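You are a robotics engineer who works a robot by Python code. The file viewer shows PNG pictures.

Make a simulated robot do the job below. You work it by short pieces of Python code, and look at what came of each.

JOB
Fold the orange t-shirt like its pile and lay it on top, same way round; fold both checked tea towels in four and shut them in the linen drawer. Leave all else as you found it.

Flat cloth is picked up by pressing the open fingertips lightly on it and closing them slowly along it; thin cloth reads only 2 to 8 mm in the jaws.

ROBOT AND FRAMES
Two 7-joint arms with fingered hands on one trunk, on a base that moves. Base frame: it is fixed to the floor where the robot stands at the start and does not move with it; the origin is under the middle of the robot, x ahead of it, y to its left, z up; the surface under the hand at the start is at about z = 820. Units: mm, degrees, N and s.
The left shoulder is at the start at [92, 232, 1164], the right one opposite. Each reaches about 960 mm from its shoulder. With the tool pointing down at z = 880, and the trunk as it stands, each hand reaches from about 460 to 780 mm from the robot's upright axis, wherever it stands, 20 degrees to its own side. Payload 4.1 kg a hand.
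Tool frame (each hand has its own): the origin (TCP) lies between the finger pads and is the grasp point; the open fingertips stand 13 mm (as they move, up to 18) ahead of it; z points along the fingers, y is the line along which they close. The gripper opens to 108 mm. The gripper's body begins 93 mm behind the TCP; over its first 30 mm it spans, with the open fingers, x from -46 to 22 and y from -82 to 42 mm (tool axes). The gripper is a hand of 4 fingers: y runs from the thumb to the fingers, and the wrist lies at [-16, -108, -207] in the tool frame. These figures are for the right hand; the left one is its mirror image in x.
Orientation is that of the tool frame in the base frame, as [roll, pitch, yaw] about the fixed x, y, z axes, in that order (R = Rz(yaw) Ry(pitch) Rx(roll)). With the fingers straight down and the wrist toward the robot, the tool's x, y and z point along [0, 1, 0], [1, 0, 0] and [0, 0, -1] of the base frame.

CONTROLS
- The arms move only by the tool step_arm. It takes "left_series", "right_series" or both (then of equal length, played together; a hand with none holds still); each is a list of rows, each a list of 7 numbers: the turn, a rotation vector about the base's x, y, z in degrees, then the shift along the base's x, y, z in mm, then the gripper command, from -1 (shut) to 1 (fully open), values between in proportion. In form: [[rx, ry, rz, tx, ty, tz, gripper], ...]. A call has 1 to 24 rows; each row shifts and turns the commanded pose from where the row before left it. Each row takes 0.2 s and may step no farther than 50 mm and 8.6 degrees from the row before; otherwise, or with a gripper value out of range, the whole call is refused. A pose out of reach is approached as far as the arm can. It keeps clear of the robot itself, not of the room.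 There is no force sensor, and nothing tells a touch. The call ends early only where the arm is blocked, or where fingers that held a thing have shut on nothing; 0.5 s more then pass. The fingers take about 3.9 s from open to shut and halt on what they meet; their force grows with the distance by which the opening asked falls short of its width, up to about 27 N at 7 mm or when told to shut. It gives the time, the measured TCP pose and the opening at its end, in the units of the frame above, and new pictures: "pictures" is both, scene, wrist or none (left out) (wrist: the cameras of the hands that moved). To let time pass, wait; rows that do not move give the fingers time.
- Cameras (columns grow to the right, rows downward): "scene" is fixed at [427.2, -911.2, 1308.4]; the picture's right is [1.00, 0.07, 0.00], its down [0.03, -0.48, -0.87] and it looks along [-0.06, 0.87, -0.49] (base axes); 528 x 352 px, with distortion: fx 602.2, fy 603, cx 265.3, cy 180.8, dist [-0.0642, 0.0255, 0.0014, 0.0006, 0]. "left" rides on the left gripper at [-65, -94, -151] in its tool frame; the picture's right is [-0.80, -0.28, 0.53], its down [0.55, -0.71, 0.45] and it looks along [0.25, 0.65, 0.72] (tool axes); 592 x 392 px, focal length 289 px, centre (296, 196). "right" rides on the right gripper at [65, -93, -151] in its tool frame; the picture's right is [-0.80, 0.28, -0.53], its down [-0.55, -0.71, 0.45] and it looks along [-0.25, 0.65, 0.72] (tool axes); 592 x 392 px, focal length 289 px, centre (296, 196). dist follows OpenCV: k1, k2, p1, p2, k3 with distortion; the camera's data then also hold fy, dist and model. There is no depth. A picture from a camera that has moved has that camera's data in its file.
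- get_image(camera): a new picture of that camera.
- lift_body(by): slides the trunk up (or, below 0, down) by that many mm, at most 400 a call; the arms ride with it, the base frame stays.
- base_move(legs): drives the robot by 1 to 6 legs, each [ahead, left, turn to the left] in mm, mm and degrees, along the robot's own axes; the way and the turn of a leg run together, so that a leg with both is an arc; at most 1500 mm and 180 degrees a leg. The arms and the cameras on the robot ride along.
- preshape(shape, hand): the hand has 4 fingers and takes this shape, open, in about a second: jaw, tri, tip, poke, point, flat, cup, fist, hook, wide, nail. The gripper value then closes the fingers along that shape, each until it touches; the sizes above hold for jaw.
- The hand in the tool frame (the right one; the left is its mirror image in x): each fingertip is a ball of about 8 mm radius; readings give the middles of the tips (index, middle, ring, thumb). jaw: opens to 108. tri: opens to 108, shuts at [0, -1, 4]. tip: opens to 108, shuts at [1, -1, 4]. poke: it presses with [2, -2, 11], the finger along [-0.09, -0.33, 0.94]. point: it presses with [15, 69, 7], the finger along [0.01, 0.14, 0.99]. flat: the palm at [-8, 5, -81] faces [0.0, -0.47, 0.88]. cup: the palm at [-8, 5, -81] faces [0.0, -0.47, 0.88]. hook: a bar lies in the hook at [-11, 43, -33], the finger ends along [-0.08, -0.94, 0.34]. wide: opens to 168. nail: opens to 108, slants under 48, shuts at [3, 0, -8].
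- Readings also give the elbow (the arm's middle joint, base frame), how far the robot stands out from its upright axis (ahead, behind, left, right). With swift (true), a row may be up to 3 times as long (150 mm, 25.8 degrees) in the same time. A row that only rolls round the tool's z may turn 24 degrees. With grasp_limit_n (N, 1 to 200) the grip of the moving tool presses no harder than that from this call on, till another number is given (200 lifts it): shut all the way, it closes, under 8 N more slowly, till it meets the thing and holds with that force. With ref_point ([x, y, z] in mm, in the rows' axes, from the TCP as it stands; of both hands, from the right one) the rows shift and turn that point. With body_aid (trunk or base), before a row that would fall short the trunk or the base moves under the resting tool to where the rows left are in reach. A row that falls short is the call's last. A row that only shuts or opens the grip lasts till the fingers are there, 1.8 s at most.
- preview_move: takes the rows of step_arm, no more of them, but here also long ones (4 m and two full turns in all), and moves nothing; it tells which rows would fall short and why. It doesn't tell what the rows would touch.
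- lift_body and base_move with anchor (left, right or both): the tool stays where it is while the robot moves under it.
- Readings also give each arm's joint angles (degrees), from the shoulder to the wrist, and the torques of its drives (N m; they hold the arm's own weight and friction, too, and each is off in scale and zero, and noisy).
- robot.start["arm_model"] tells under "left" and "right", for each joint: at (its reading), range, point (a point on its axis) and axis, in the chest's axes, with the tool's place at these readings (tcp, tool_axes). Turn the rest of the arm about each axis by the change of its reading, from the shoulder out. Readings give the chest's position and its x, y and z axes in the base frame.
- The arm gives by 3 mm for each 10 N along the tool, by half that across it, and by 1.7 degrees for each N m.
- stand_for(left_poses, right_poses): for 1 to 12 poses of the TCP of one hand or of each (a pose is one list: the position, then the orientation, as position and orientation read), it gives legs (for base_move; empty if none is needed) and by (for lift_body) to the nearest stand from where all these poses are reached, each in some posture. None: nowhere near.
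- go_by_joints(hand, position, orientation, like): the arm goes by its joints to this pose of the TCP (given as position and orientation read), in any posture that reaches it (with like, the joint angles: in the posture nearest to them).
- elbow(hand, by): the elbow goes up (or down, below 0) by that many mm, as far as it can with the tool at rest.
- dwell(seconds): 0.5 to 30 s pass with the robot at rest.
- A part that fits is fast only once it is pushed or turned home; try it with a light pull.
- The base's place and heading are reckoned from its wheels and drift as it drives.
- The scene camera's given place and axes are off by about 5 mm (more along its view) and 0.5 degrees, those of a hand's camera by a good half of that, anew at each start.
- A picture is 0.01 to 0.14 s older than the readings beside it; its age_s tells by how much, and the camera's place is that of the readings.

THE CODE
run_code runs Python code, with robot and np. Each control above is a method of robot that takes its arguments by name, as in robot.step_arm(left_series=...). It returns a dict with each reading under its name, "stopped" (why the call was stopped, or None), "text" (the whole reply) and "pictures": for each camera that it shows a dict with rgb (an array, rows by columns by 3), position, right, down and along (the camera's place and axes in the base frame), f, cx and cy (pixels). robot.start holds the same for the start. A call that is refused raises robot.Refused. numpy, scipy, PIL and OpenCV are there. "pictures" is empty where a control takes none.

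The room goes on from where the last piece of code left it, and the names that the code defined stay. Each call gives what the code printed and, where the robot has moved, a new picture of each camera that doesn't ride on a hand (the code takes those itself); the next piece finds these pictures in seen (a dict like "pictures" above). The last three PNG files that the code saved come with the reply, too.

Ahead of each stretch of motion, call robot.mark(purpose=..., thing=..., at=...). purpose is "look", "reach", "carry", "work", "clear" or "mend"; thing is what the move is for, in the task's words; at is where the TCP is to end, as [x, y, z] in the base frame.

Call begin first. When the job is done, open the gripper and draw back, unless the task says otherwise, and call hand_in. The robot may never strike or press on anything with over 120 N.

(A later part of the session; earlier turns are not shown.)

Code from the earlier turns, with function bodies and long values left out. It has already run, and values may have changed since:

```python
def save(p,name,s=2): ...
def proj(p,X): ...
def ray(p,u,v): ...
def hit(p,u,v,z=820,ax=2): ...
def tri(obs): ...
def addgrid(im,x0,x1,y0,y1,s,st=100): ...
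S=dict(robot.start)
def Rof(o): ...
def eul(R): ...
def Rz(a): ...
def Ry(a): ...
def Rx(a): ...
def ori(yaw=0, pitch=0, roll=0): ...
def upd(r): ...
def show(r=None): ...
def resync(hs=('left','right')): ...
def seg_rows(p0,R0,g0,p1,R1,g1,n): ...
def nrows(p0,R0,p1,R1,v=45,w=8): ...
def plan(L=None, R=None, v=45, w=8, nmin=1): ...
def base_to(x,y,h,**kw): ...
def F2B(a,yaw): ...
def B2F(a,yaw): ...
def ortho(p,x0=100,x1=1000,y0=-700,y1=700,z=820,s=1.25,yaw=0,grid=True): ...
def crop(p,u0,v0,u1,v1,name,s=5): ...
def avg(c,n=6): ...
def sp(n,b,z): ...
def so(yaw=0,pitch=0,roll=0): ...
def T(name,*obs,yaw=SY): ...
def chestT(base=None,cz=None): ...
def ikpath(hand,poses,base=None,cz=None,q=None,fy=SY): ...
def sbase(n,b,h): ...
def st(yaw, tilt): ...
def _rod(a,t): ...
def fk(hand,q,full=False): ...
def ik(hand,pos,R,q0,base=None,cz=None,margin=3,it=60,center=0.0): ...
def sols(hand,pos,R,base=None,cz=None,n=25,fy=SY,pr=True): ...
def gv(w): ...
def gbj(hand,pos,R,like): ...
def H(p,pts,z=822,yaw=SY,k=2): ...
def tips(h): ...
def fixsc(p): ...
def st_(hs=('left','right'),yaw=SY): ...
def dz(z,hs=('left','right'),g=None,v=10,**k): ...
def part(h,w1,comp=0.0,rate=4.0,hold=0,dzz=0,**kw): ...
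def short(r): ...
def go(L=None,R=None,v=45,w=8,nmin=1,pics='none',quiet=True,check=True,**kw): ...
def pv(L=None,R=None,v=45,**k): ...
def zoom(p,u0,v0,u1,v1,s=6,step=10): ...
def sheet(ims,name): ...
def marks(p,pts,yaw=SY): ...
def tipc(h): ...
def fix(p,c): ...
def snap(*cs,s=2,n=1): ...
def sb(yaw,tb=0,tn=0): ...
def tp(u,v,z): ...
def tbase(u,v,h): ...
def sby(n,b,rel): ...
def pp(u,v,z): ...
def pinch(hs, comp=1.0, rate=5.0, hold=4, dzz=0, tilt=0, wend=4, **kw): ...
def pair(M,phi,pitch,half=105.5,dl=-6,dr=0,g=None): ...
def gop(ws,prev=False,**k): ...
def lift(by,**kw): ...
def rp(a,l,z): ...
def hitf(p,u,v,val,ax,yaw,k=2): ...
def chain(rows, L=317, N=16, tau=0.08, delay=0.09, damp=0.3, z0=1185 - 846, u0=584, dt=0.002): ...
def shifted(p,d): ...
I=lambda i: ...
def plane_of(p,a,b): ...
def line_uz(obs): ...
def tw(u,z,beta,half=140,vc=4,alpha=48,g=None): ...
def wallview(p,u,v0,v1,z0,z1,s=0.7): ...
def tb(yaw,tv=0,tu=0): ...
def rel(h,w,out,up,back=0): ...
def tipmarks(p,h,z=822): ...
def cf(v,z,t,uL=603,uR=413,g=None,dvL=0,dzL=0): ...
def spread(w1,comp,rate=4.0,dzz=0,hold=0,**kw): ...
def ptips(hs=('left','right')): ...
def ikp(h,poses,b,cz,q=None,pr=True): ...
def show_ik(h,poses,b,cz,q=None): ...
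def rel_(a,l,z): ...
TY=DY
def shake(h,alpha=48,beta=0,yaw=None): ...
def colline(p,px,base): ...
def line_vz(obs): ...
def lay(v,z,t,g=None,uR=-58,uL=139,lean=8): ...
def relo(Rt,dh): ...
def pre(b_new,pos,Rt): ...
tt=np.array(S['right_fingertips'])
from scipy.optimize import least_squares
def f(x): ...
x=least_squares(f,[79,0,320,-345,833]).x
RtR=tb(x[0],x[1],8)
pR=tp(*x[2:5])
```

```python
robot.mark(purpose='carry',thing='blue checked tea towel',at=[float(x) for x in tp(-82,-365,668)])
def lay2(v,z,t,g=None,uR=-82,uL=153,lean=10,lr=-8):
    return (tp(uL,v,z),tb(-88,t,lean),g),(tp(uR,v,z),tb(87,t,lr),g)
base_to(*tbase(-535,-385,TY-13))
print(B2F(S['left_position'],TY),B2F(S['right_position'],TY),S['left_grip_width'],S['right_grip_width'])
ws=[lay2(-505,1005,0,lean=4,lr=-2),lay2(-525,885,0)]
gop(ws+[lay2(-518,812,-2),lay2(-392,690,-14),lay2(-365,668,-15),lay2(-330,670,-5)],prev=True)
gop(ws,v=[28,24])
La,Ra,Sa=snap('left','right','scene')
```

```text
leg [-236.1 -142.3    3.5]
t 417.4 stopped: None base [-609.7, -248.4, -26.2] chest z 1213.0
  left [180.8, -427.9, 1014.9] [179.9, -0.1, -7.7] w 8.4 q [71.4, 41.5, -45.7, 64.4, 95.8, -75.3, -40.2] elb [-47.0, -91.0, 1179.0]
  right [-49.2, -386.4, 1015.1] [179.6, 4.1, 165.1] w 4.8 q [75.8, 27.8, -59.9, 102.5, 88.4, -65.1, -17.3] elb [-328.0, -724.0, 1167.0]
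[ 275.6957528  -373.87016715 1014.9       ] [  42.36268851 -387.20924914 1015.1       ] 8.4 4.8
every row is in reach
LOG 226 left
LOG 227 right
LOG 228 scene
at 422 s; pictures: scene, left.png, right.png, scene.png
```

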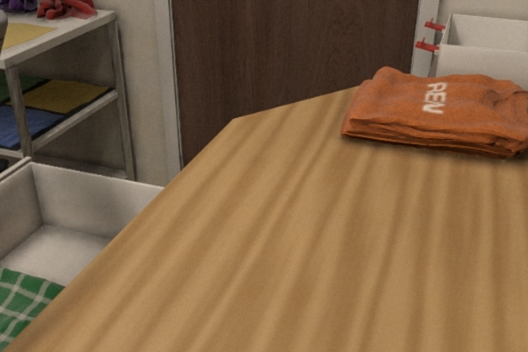

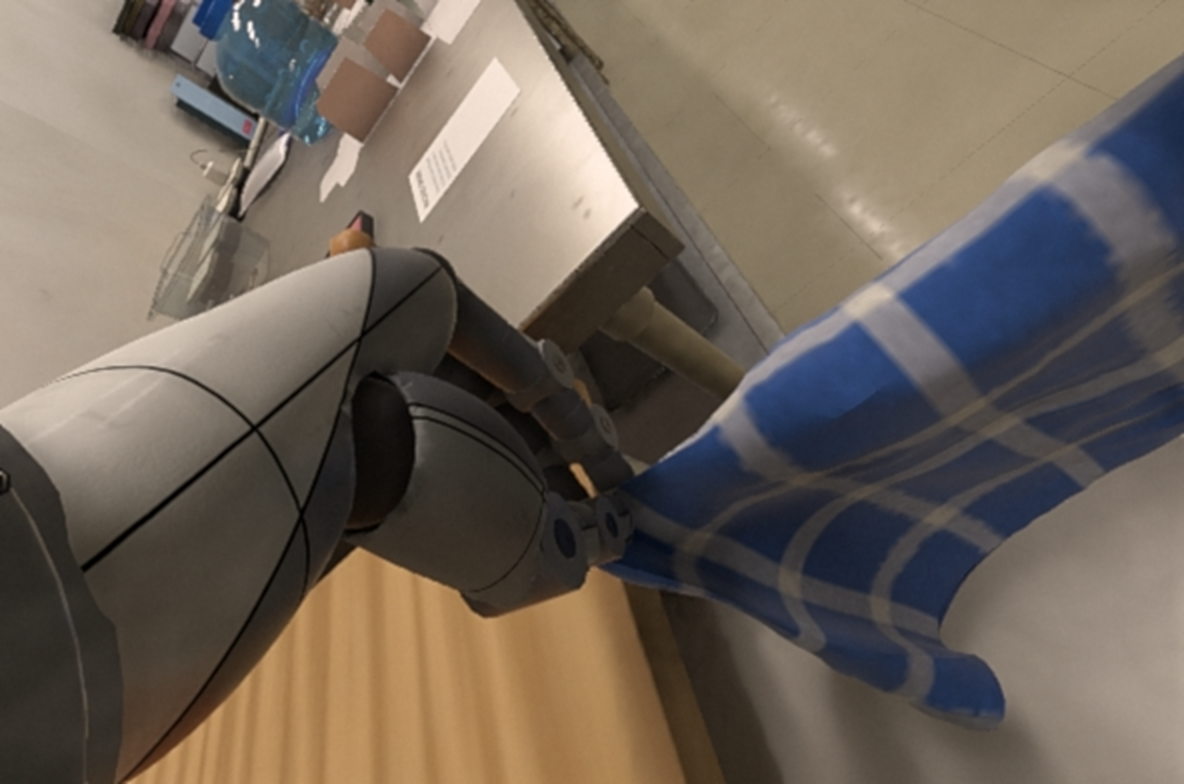

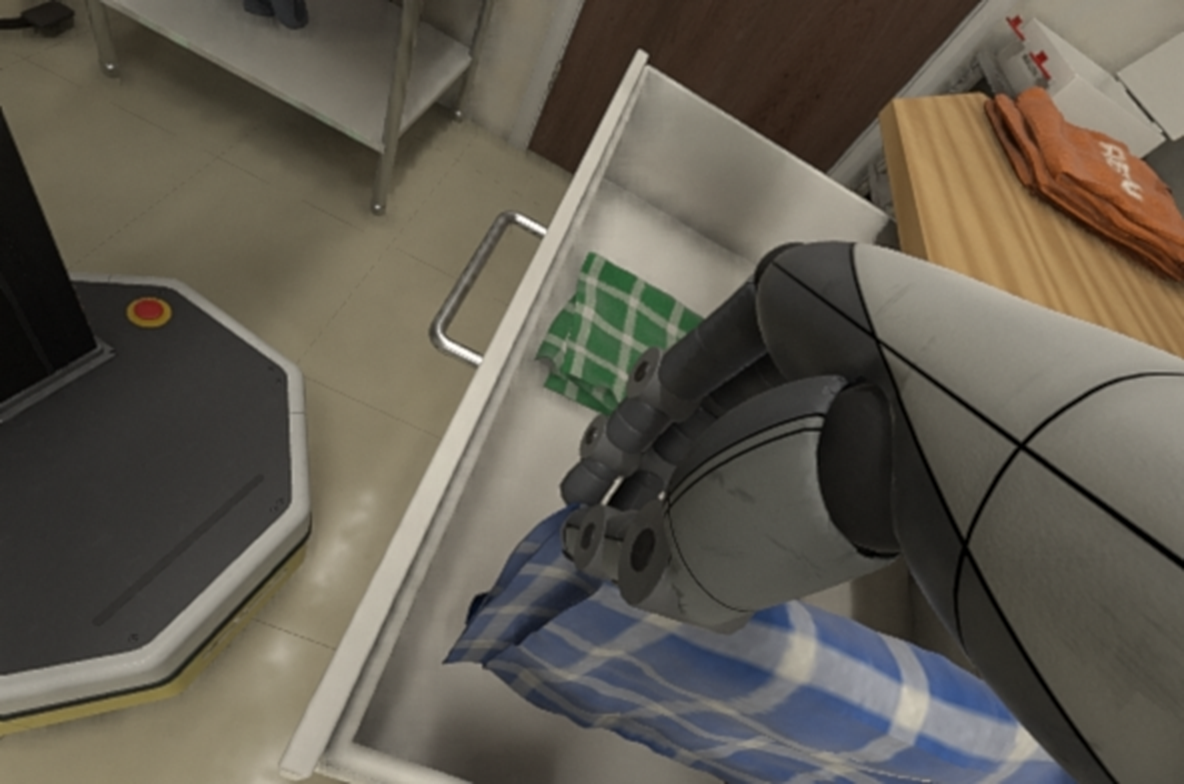

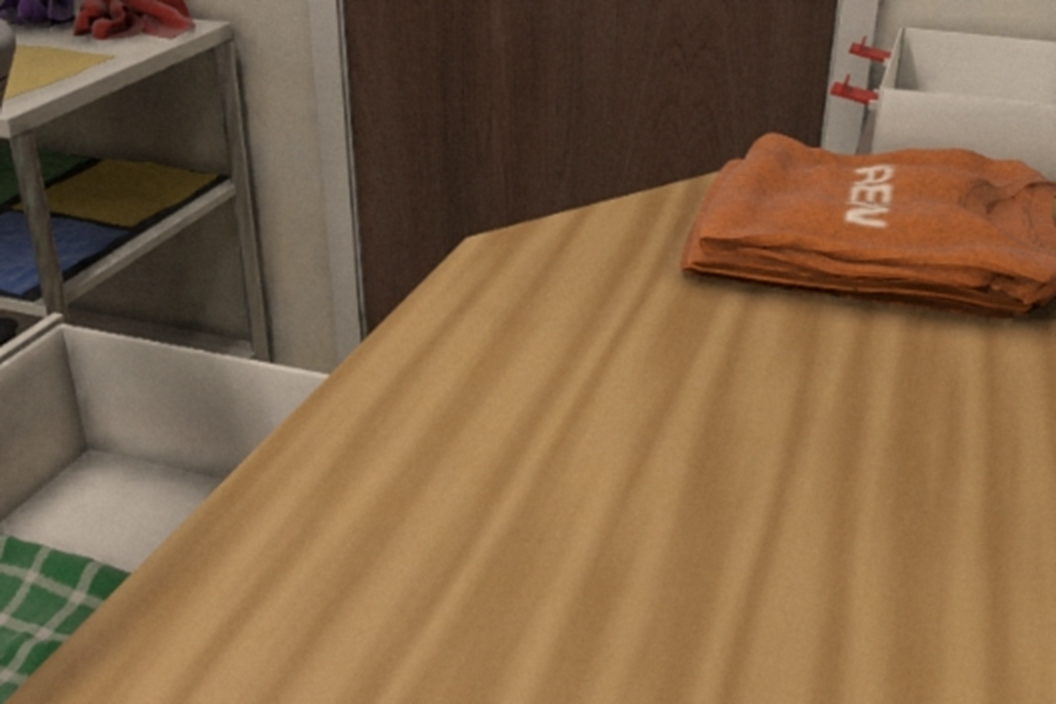

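```python
print('front rim inner');H(Ra,[(648,68),(480,400),(318,765)],z=787,yaw=TY)
print('right rim');H(Ra,[(355,745),(460,783)],z=787,yaw=TY)
print('front floor');H(Ra,[(605,178),(450,520),(365,715)],z=643,yaw=TY)
print('green');H(Ra,[(545,388),(605,413),(590,253)],z=645,yaw=TY)
print('table edge');H(La,[(625,585),(690,783)],z=820,yaw=TY);H(Ra,[(893,97),(925,255)],z=820,yaw=TY)
print('blue');H(La,[(1000,718),(940,630),(1100,472)],z=725,yaw=TY);H(Ra,[(445,660),(480,598),(700,770)],z=720,yaw=TY);
```

```text
front rim inner
[(-128, 40), (-131, -435), (-125, -604)]
right rim
[(-116, -595), (-75, -595)]
front floor
[(-113, 52), (-111, -441), (-108, -569)]
green
[(-83, -295), (-24, -290), (-93, -97)]
table edge
[(196, -528), (195, -455)]
[(200, 325), (197, -66)]
blue
[(112, -444), (113, -479), (27, -505)]
[(-88, -544), (-82, -508), (68, -549)]
at 422 s; pictures: none, as the robot has not moved
```

```python
def lay3(v,z,t,g=None,tr=None): 
    a=lay2(v,z,t,g,uR=-88,uL=147); b=lay2(v,z,t if tr is None else tr,g,uR=-88,uL=147); return a[0],b[1]
ws=[lay3(-522,850,-38,tr=-20)]
gop(ws+[lay3(-515,808,-38,tr=-20),lay3(-465,765,-30,tr=-20),lay3(-392,692,-17),lay3(-365,668,-14)],prev=True)
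gop(ws,v=15,w=6)
print(S['left_grip_width'],S['right_grip_width'])
La,Ra=snap('left','right')
```

```text
every row is in reach
8.6 4.8
LOG 229 left
LOG 230 right
at 424 s; pictures: scene, left.png, right.png
```

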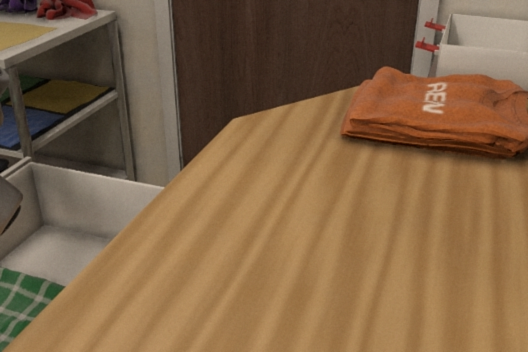

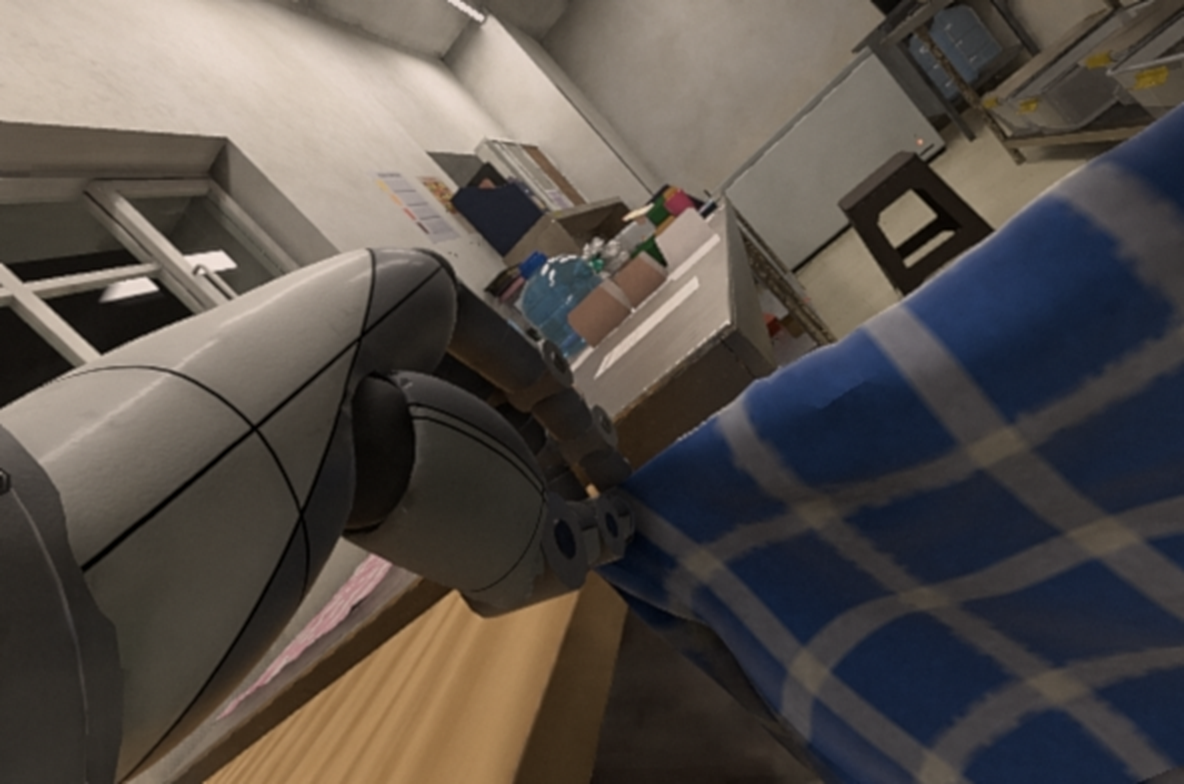

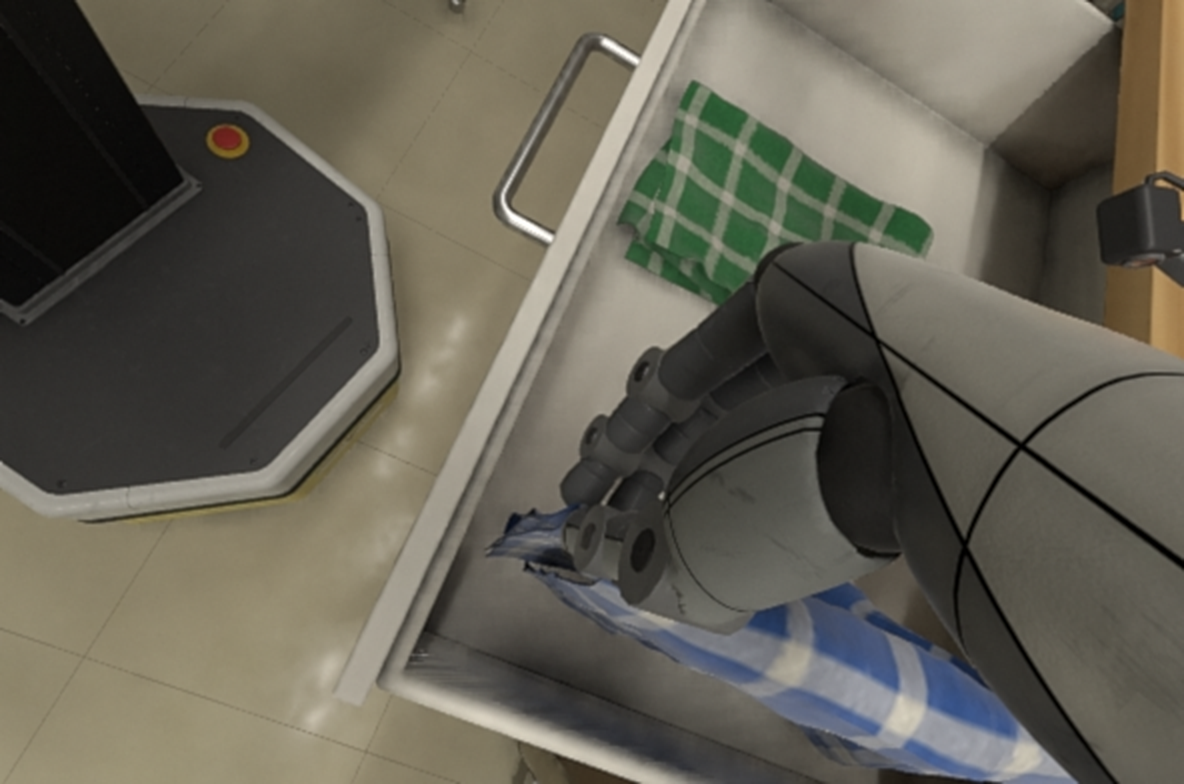

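```python
for z in (690,720,760): H(Ra,[(850,583),(820,592),(955,655),(805,730),(820,758),(485,552),(512,515),(527,568)],z=z,yaw=TY)
print(B2F(Ra['position'],TY).round(),B2F(La['position'],TY).round())
R4=fix(avg('right',4),'right')
sheet([zoom(R4,380,270,540,392,5),zoom(R4,230,240,330,320,6)],'z.png')
for v in (-480,-500,-520): print(v,hitf(La,810,680,v,1,TY),hitf(La,795,730,v,1,TY),hitf(La,935,760,v,1,TY),hitf(La,1050,690,v,1,TY),hitf(La,930,597,v,1,TY))
```

```text
[(142, -463), (121, -477), (238, -477), (133, -560), (148, -572), (-96, -538), (-90, -513), (-70, -537)]
[(117, -471), (98, -484), (205, -484), (109, -559), (123, -570), (-100, -539), (-95, -517), (-76, -538)]
[(84, -481), (67, -492), (161, -492), (77, -558), (89, -567), (-105, -540), (-100, -521), (-84, -540)]
[-139. -550. 1031.] [  53. -366.  901.]
-480 [ 113. -480.  798.] [ 126. -480.  787.] [ 103. -480.  763.] [  72. -480.  770.] [  78. -480.  804.]
-500 [ 123. -500.  780.] [ 138. -500.  767.] [ 112. -500.  738.] [  75. -500.  747.] [  82. -500.  787.]
-520 [ 134. -520.  762.] [ 151. -520.  746.] [ 121. -520.  714.] [  78. -520.  723.] [  86. -520.  770.]
at 425 s; pictures: z.png
```

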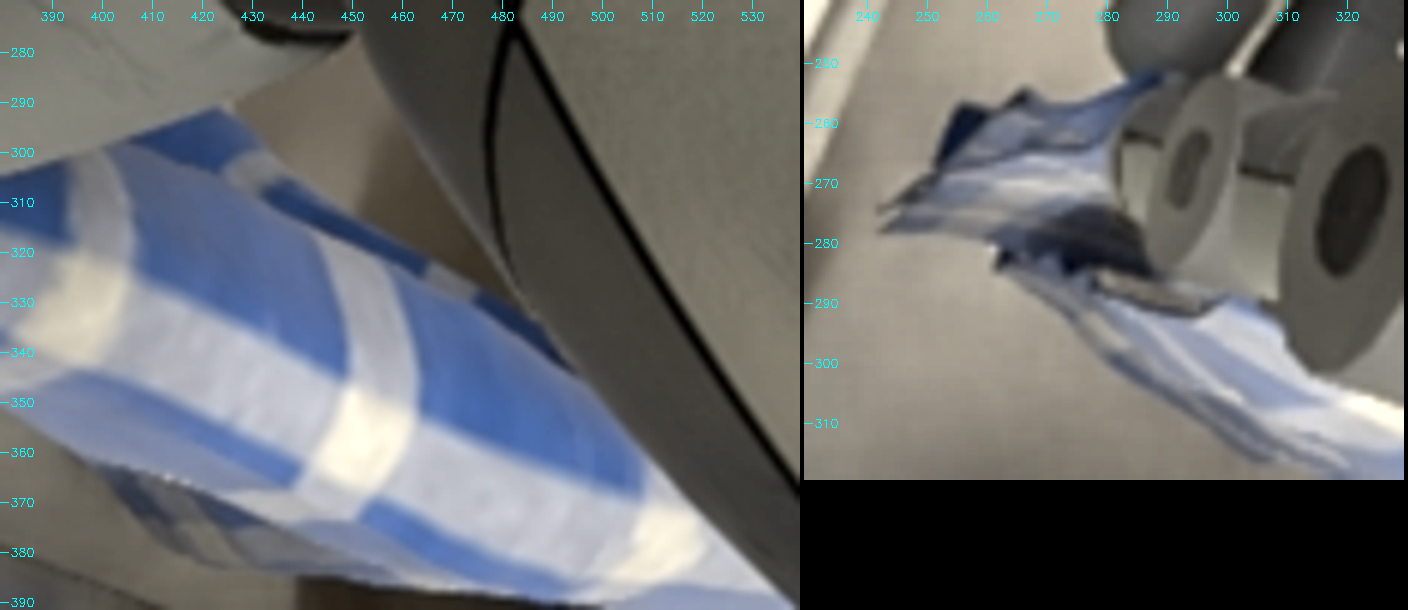

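```python
def onsph(p,u,v,C,r):
    o=B2F(p['position'],TY); d=B2F(ray(p,(u+.5)/2-.5,(v+.5)/2-.5),TY); d/=np.linalg.norm(d); b=(o-C)@d; q=b*b-((o-C)@(o-C)-r*r)
    return (o+d*(-b+np.sqrt(max(q,0)))-C).round()
for i,C,pts in ((223,[540,-352,1022],[(915,752,178),(935,715,178),(878,650,176),(935,580,185),(1035,528,200)]),(226,[153,-525,892],[(990,725,178),(1000,690,178),(942,625,176),(1000,545,185),(1100,472,200)]),(177,[560,-205,1035],[(770,688,180),(805,650,178),(885,588,185)])):
    print(i,[onsph(I(i),u,v,np.array(C,float),r).tolist() for u,v,r in pts])
sheet([zoom(I(223),290,230,530,392,4),zoom(I(226),290,230,530,392,4)],'z.png')
```

```text
223 [[-37.0, 81.0, -154.0], [-51.0, 72.0, -155.0], [-43.0, 42.0, -165.0], [-81.0, 25.0, -165.0], [-125.0, 25.0, -154.0]]
226 [[-39.0, 82.0, -153.0], [-49.0, 73.0, -155.0], [-43.0, 45.0, -165.0], [-80.0, 28.0, -164.0], [-124.0, 23.0, -155.0]]
177 [[12.0, 36.0, -176.0], [-12.0, 27.0, -175.0], [-60.0, 17.0, -174.0]]
at 425 s; pictures: z.png
```

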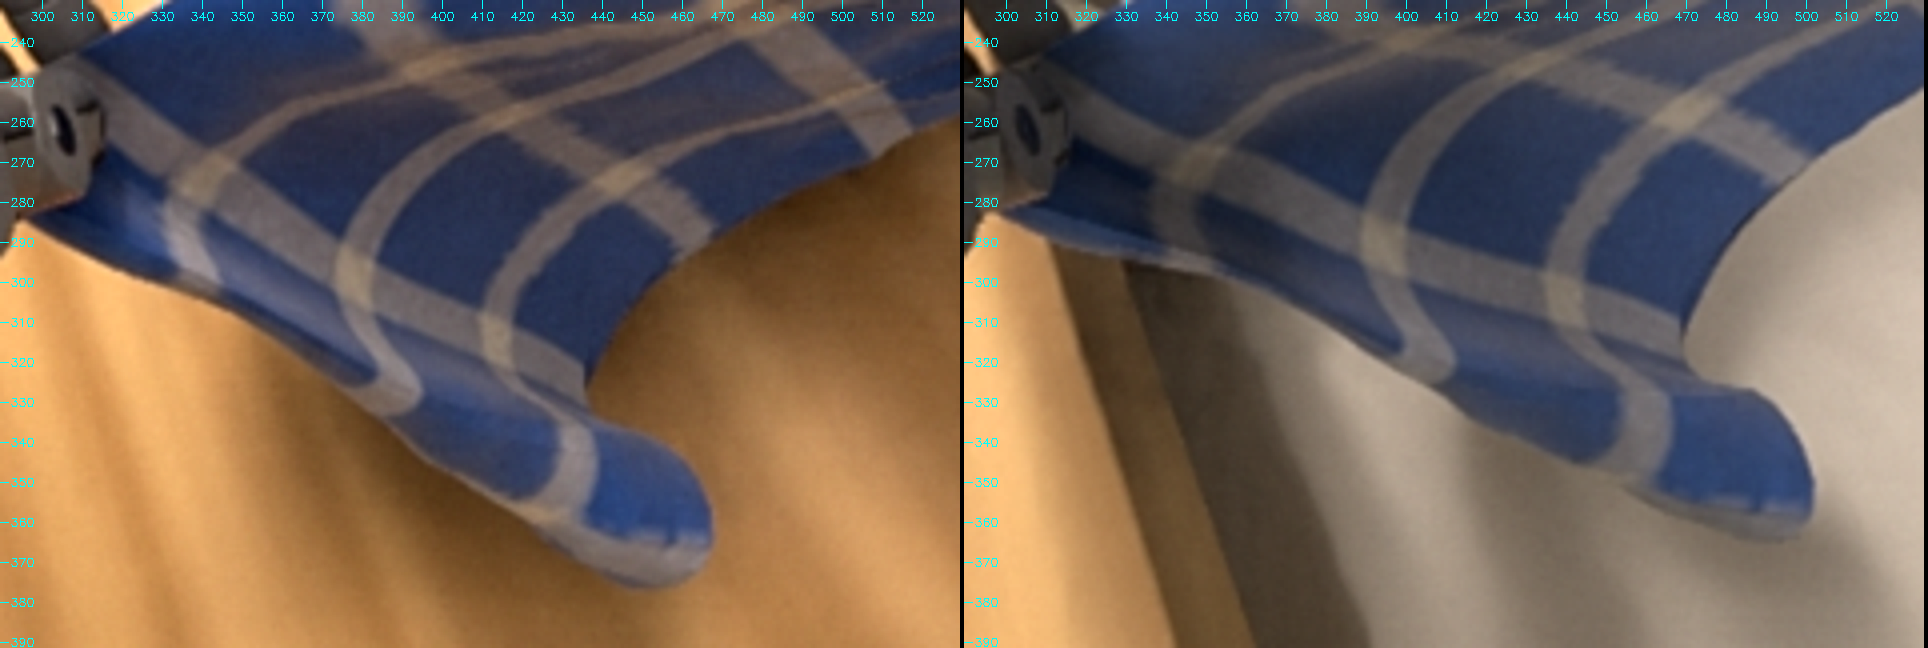

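```python
ws=[lay3(-420,858,-15,tr=-8),lay3(-330,856,0),lay3(-308,848,3,tr=0)]
ws2=[lay3(-318,808,6,tr=3),lay3(-452,684,12,tr=3),lay3(-488,666,10,tr=0)]
gop(ws+ws2,prev=True)
gop(ws,v=[24,20,10],w=6)
print(S['left_grip_width'],S['right_grip_width'])
La,Ra=snap('left','right')
```

```text
every row is in reach
8.6 4.6
LOG 231 left
LOG 232 right
at 429 s; pictures: scene, left.png, right.png
```

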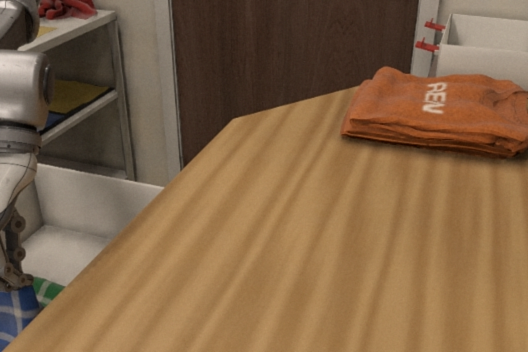

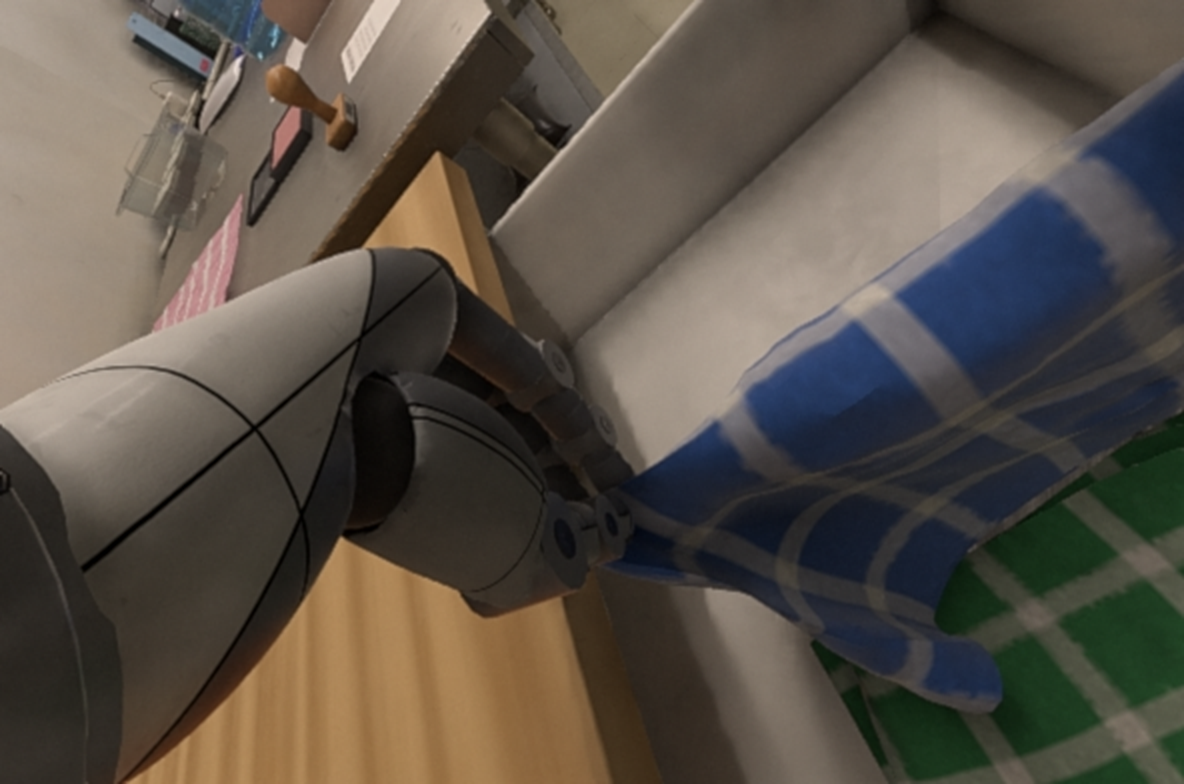

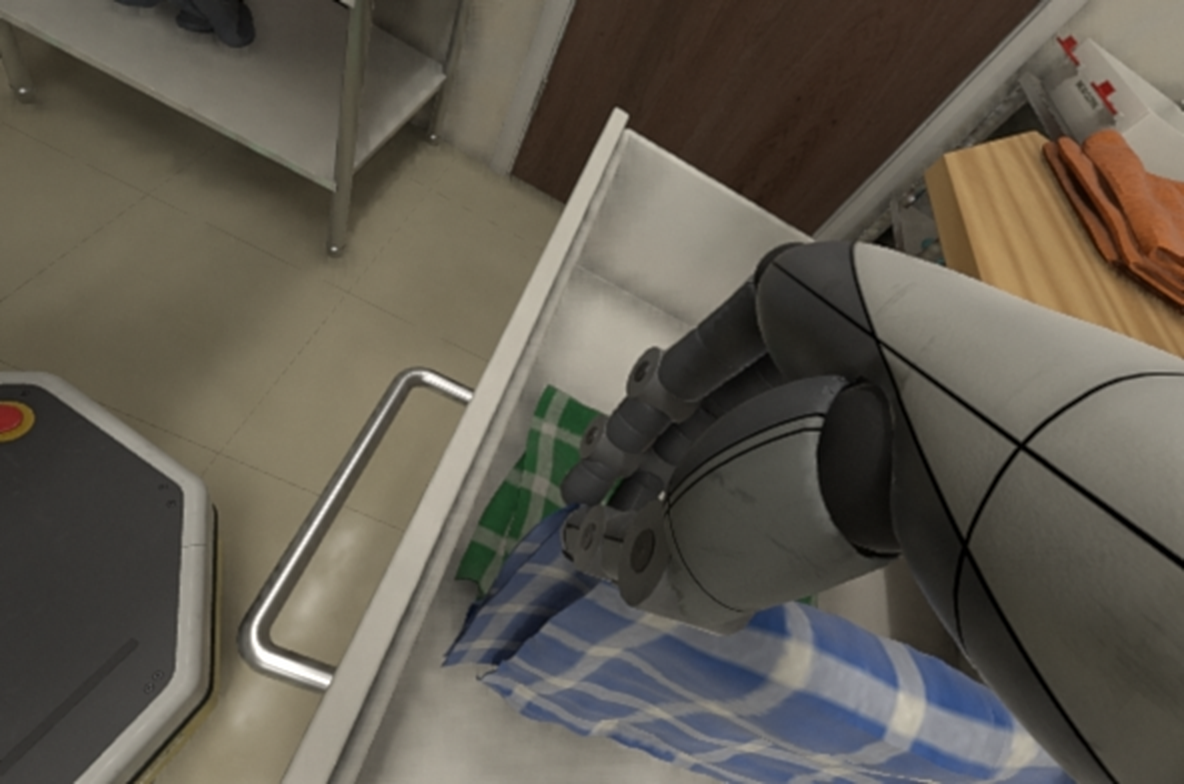

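```python
w=H(La,[(497,235),(702,5)],z=787,yaw=TY);H(La,[(580,342),(925,25)],z=643,yaw=TY)
ws2=[lay3(-324,812,6,tr=3),lay3(-390,750,10,tr=3)]
gop(ws2,v=[14,22])
La,Ra=snap('left','right')
```

```text
[(192, -569), (6, -571)]
[(241, -583), (-102, -585)]
LOG 233 left
LOG 234 right
at 433 s; pictures: scene, left.png, right.png
```

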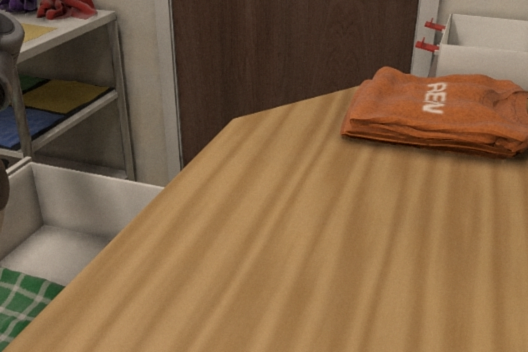

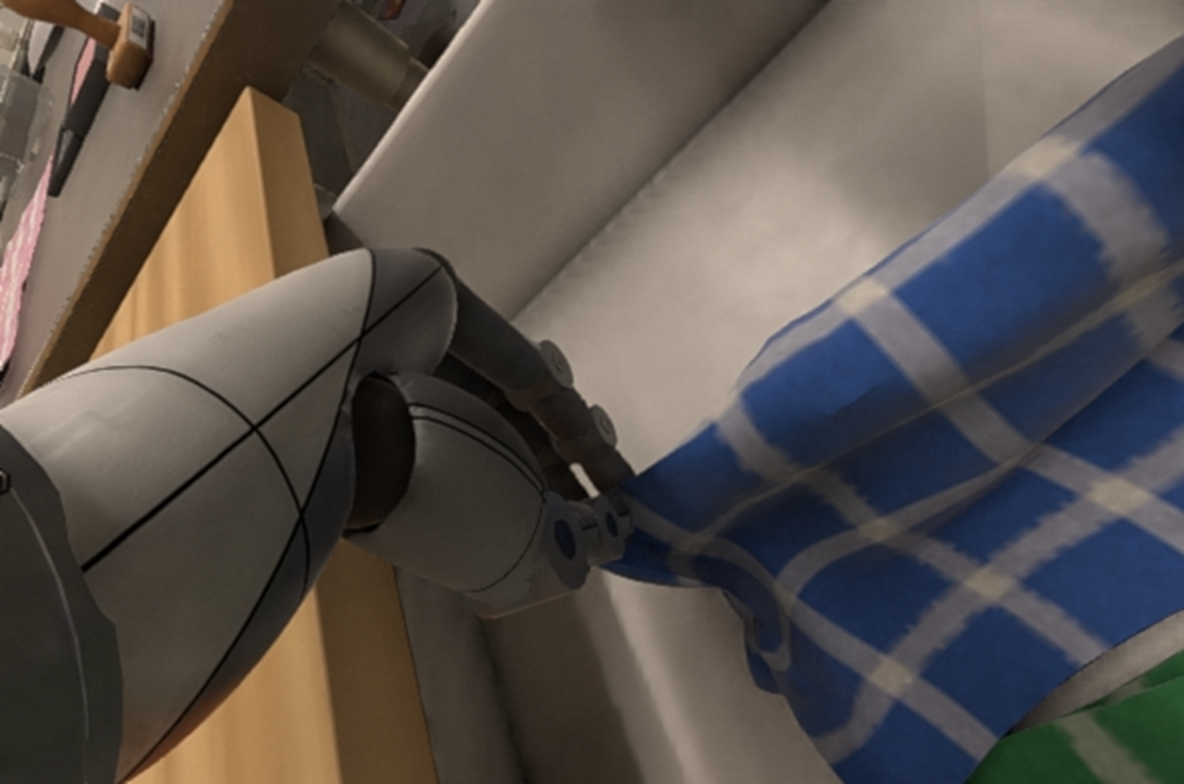

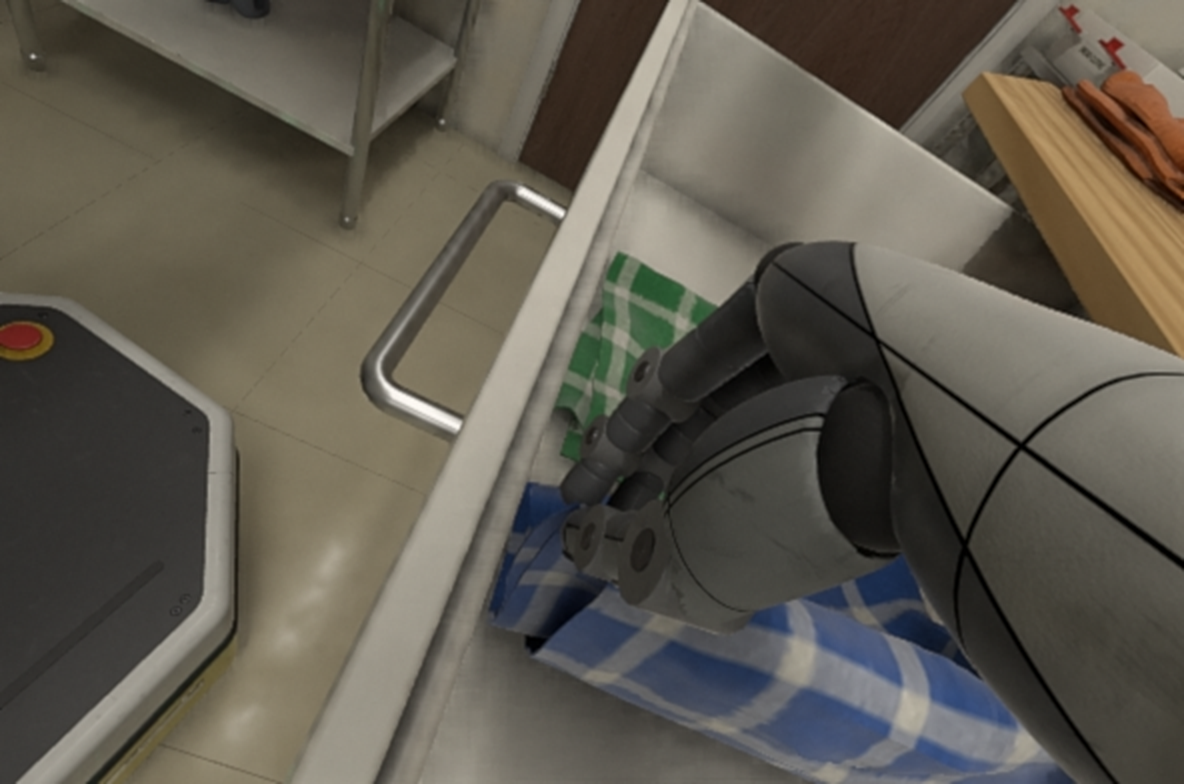

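```python
gop([lay3(-455,688,12,tr=0),lay3(-486,667,10,tr=-3)],v=[22,10])
ptips()
La,Ra=snap('left','right')
```

```text
left 8.6 [[141.3, -495.7, 659.9], [158.7, -496.1, 662.4], [175.0, -493.8, 670.1], [146.5, -481.3, 666.3]]
right 4.6 [[-95.4, -476.3, 665.5], [-78.3, -475.8, 663.6], [-60.2, -481.6, 664.2], [-90.1, -490.6, 666.6]]
LOG 235 left
LOG 236 right
at 436 s; pictures: scene, left.png, right.png
```

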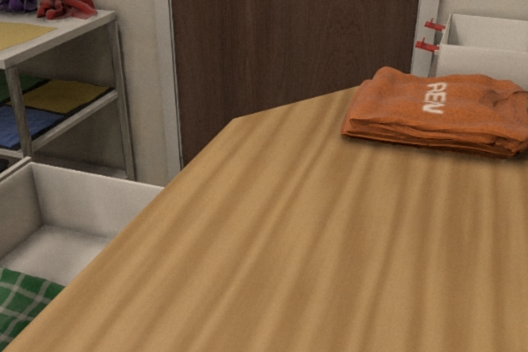

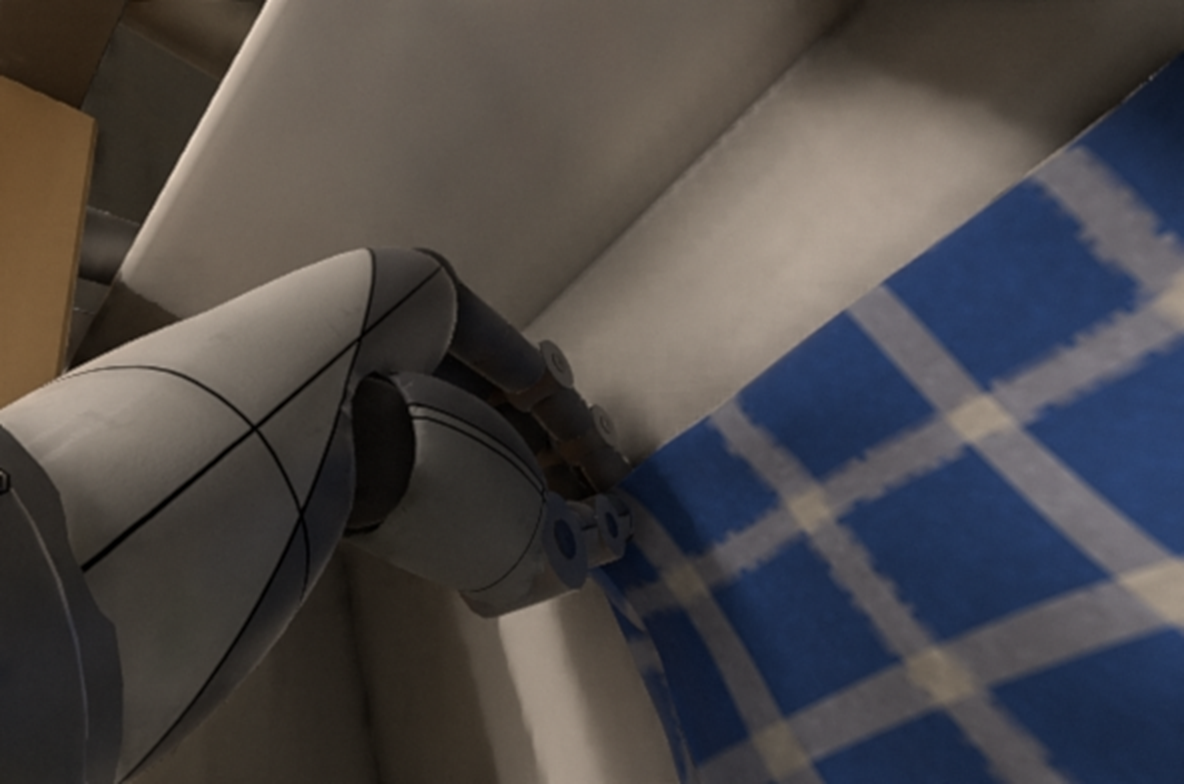

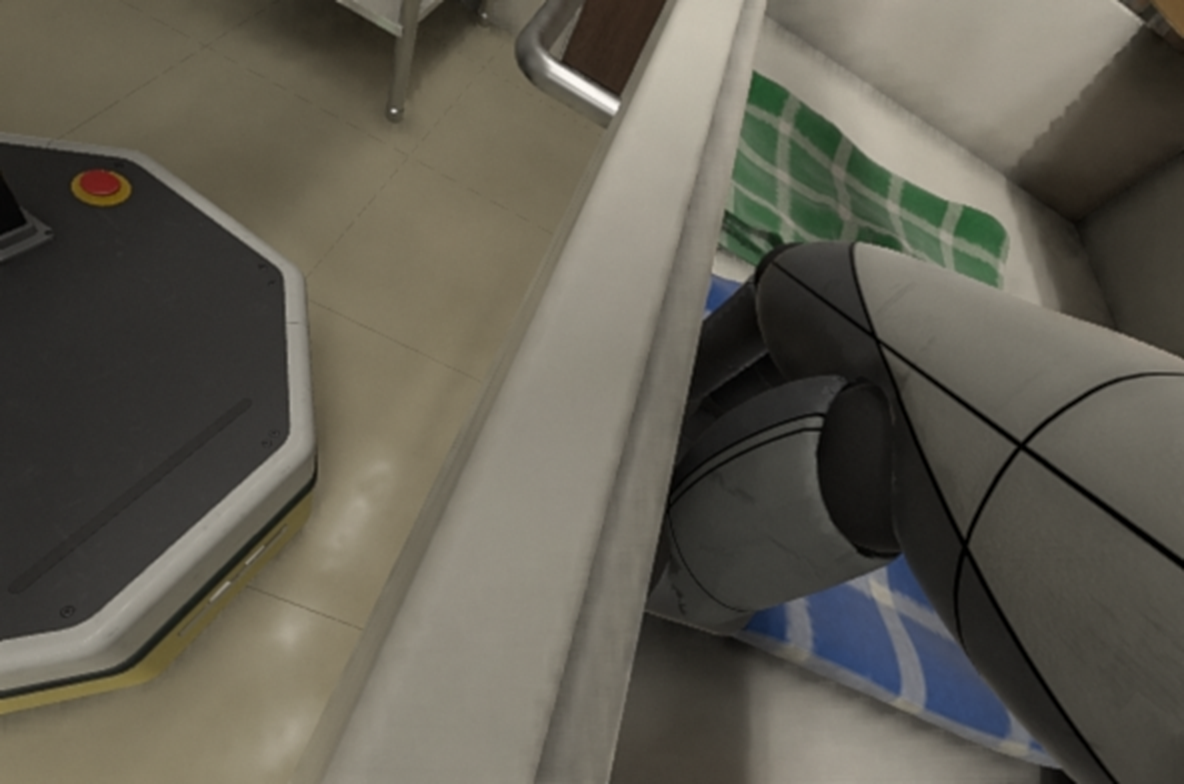

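```python
robot.mark(purpose='clear',thing='blue checked tea towel',at=[float(x) for x in tp(-80,-470,880)])
g=gv(24)
gop([lay3(-487,671,9,g,tr=-3),lay3(-484,715,6,g,tr=-3),lay2(-465,885,0,g,uR=-75,uL=140,lean=6,lr=-4)],v=[4,14,34],nmin=[5,1,1])
La,Ra,Sa=snap('left','right','scene')
sheet([ortho(La,-150,220,-600,-60,646,0.7,TY),ortho(Ra,-150,220,-600,-60,646,0.7,TY)],'z.png')
```

```text
LOG 237 left
LOG 238 right
LOG 239 scene
at 440 s; pictures: scene, right.png, scene.png, z.png
```

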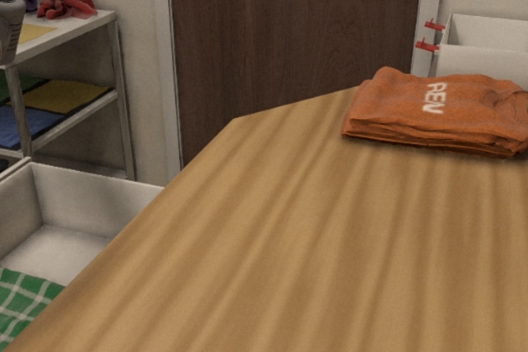

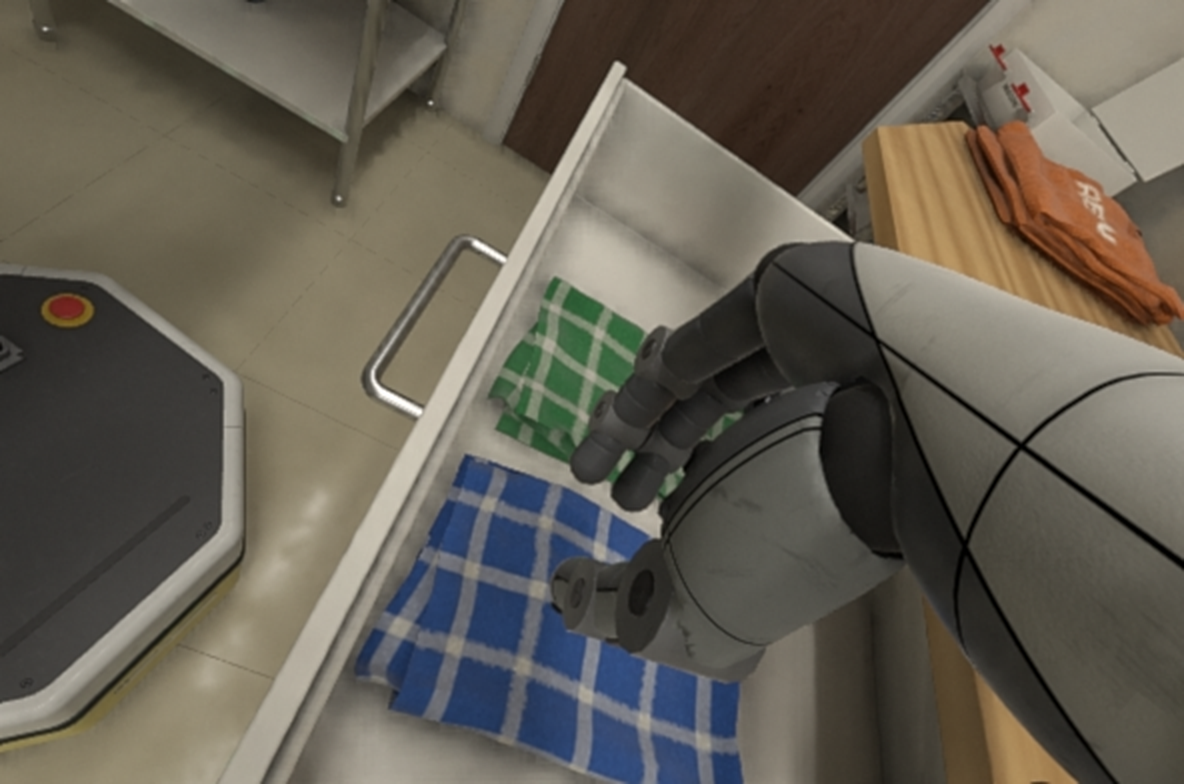

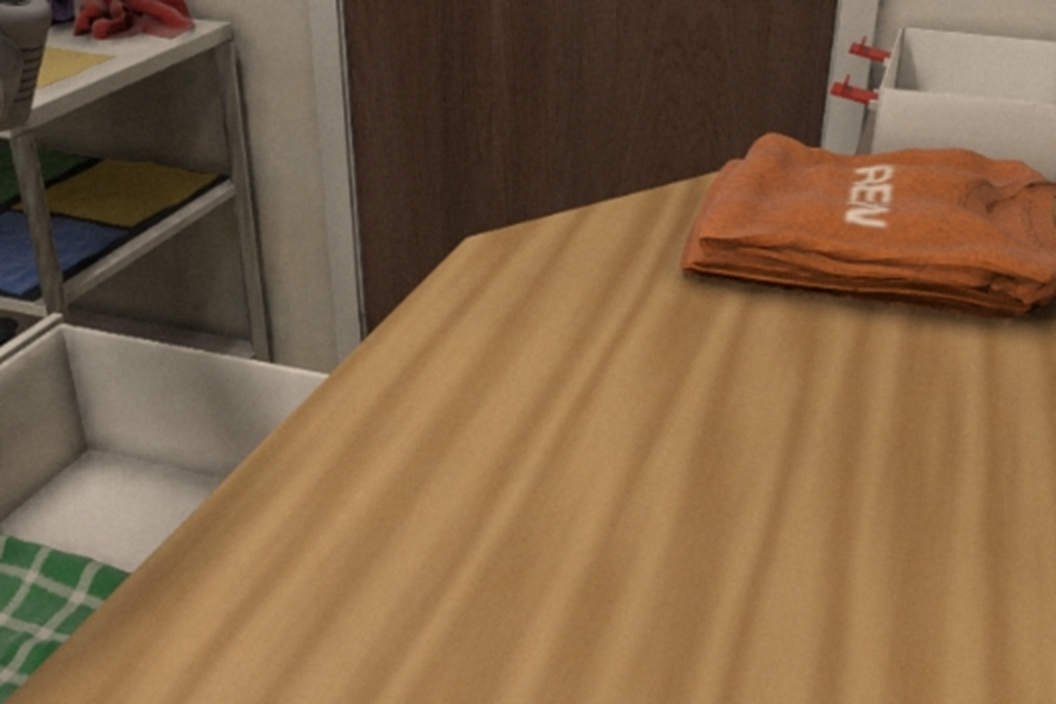

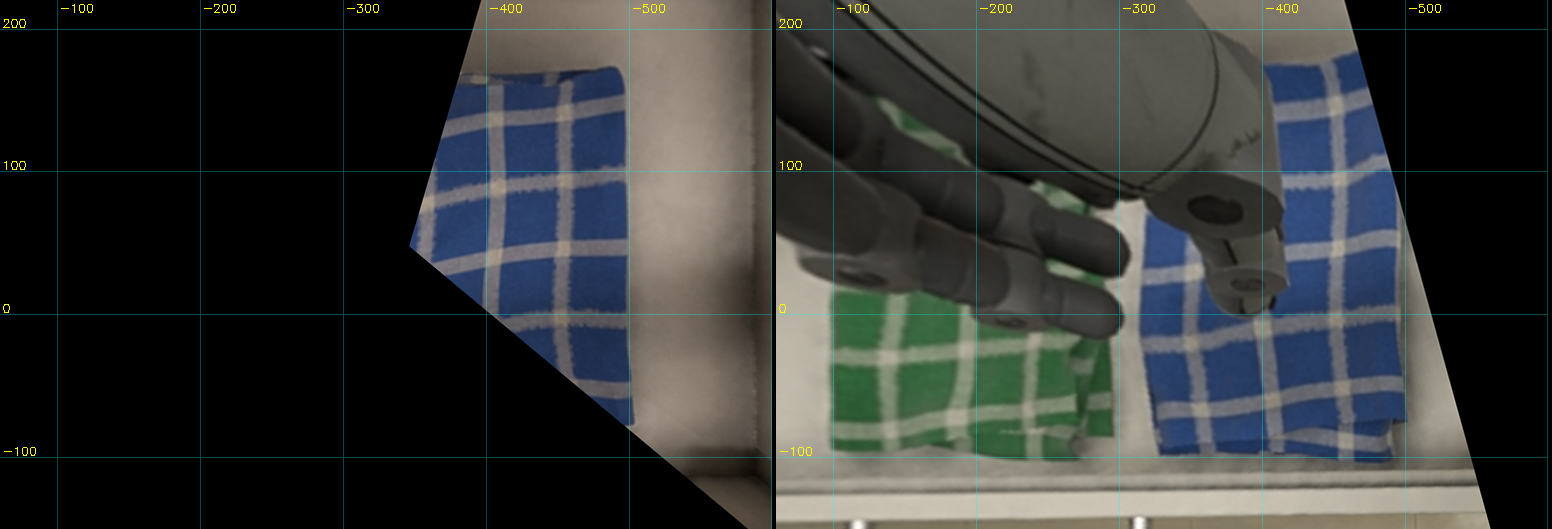

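```python
g=-1
Lw=[(tp(95,-320,925),tb(-75,0,8),gv(14)),(tp(-40,-285,900),tb(-25,0,32),g),(tp(-190,-272,850),ori(TY,52),g),(tp(-192,-270,755),ori(TY,55),g),(tp(183,-270,752),ori(TY,55),g)]
r=pv(L=Lw)
show_ik('left',[w[:2] for w in Lw],S['robot x, y, heading'],1211)
```

```text
every row is in reach
  left [95, -320, 925] [43, 64, -48, 122, 67, -55, -1] 0.0 0.0 [-126, 81, 1107]
  left [-40, -285, 900] [0, 44, -50, 141, -34, -70, 53] 8.0 1.2 [-334, 73, 915]
  left [-190, -272, 850] [-31, 33, -53, 125, -99, -65, 101] 0.0 0.0 [-555, 46, 917]
  left [-192, -270, 755] [-27, 32, -53, 105, -106, -69, 119] 0.0 0.0 [-535, 36, 902]
  left [183, -270, 752] [10, 28, -37, 76, -84, -46, 121] 0.0 0.0 [-282, -34, 868]
at 440 s; pictures: scene
```

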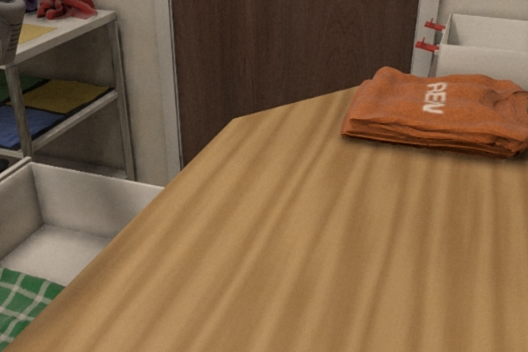

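```python
robot.mark(purpose='reach',thing='linen drawer front',at=[float(x) for x in tp(-165,-270,752)])
go(L=Lw[:1],v=35)
La,Ra=snap('left','right')
sheet([ortho(La,-150,220,-600,-60,646,0.7,TY)],'z.png')
```

```text
LOG 240 left
LOG 241 right
at 442 s; pictures: scene, left.png, right.png, z.png
```

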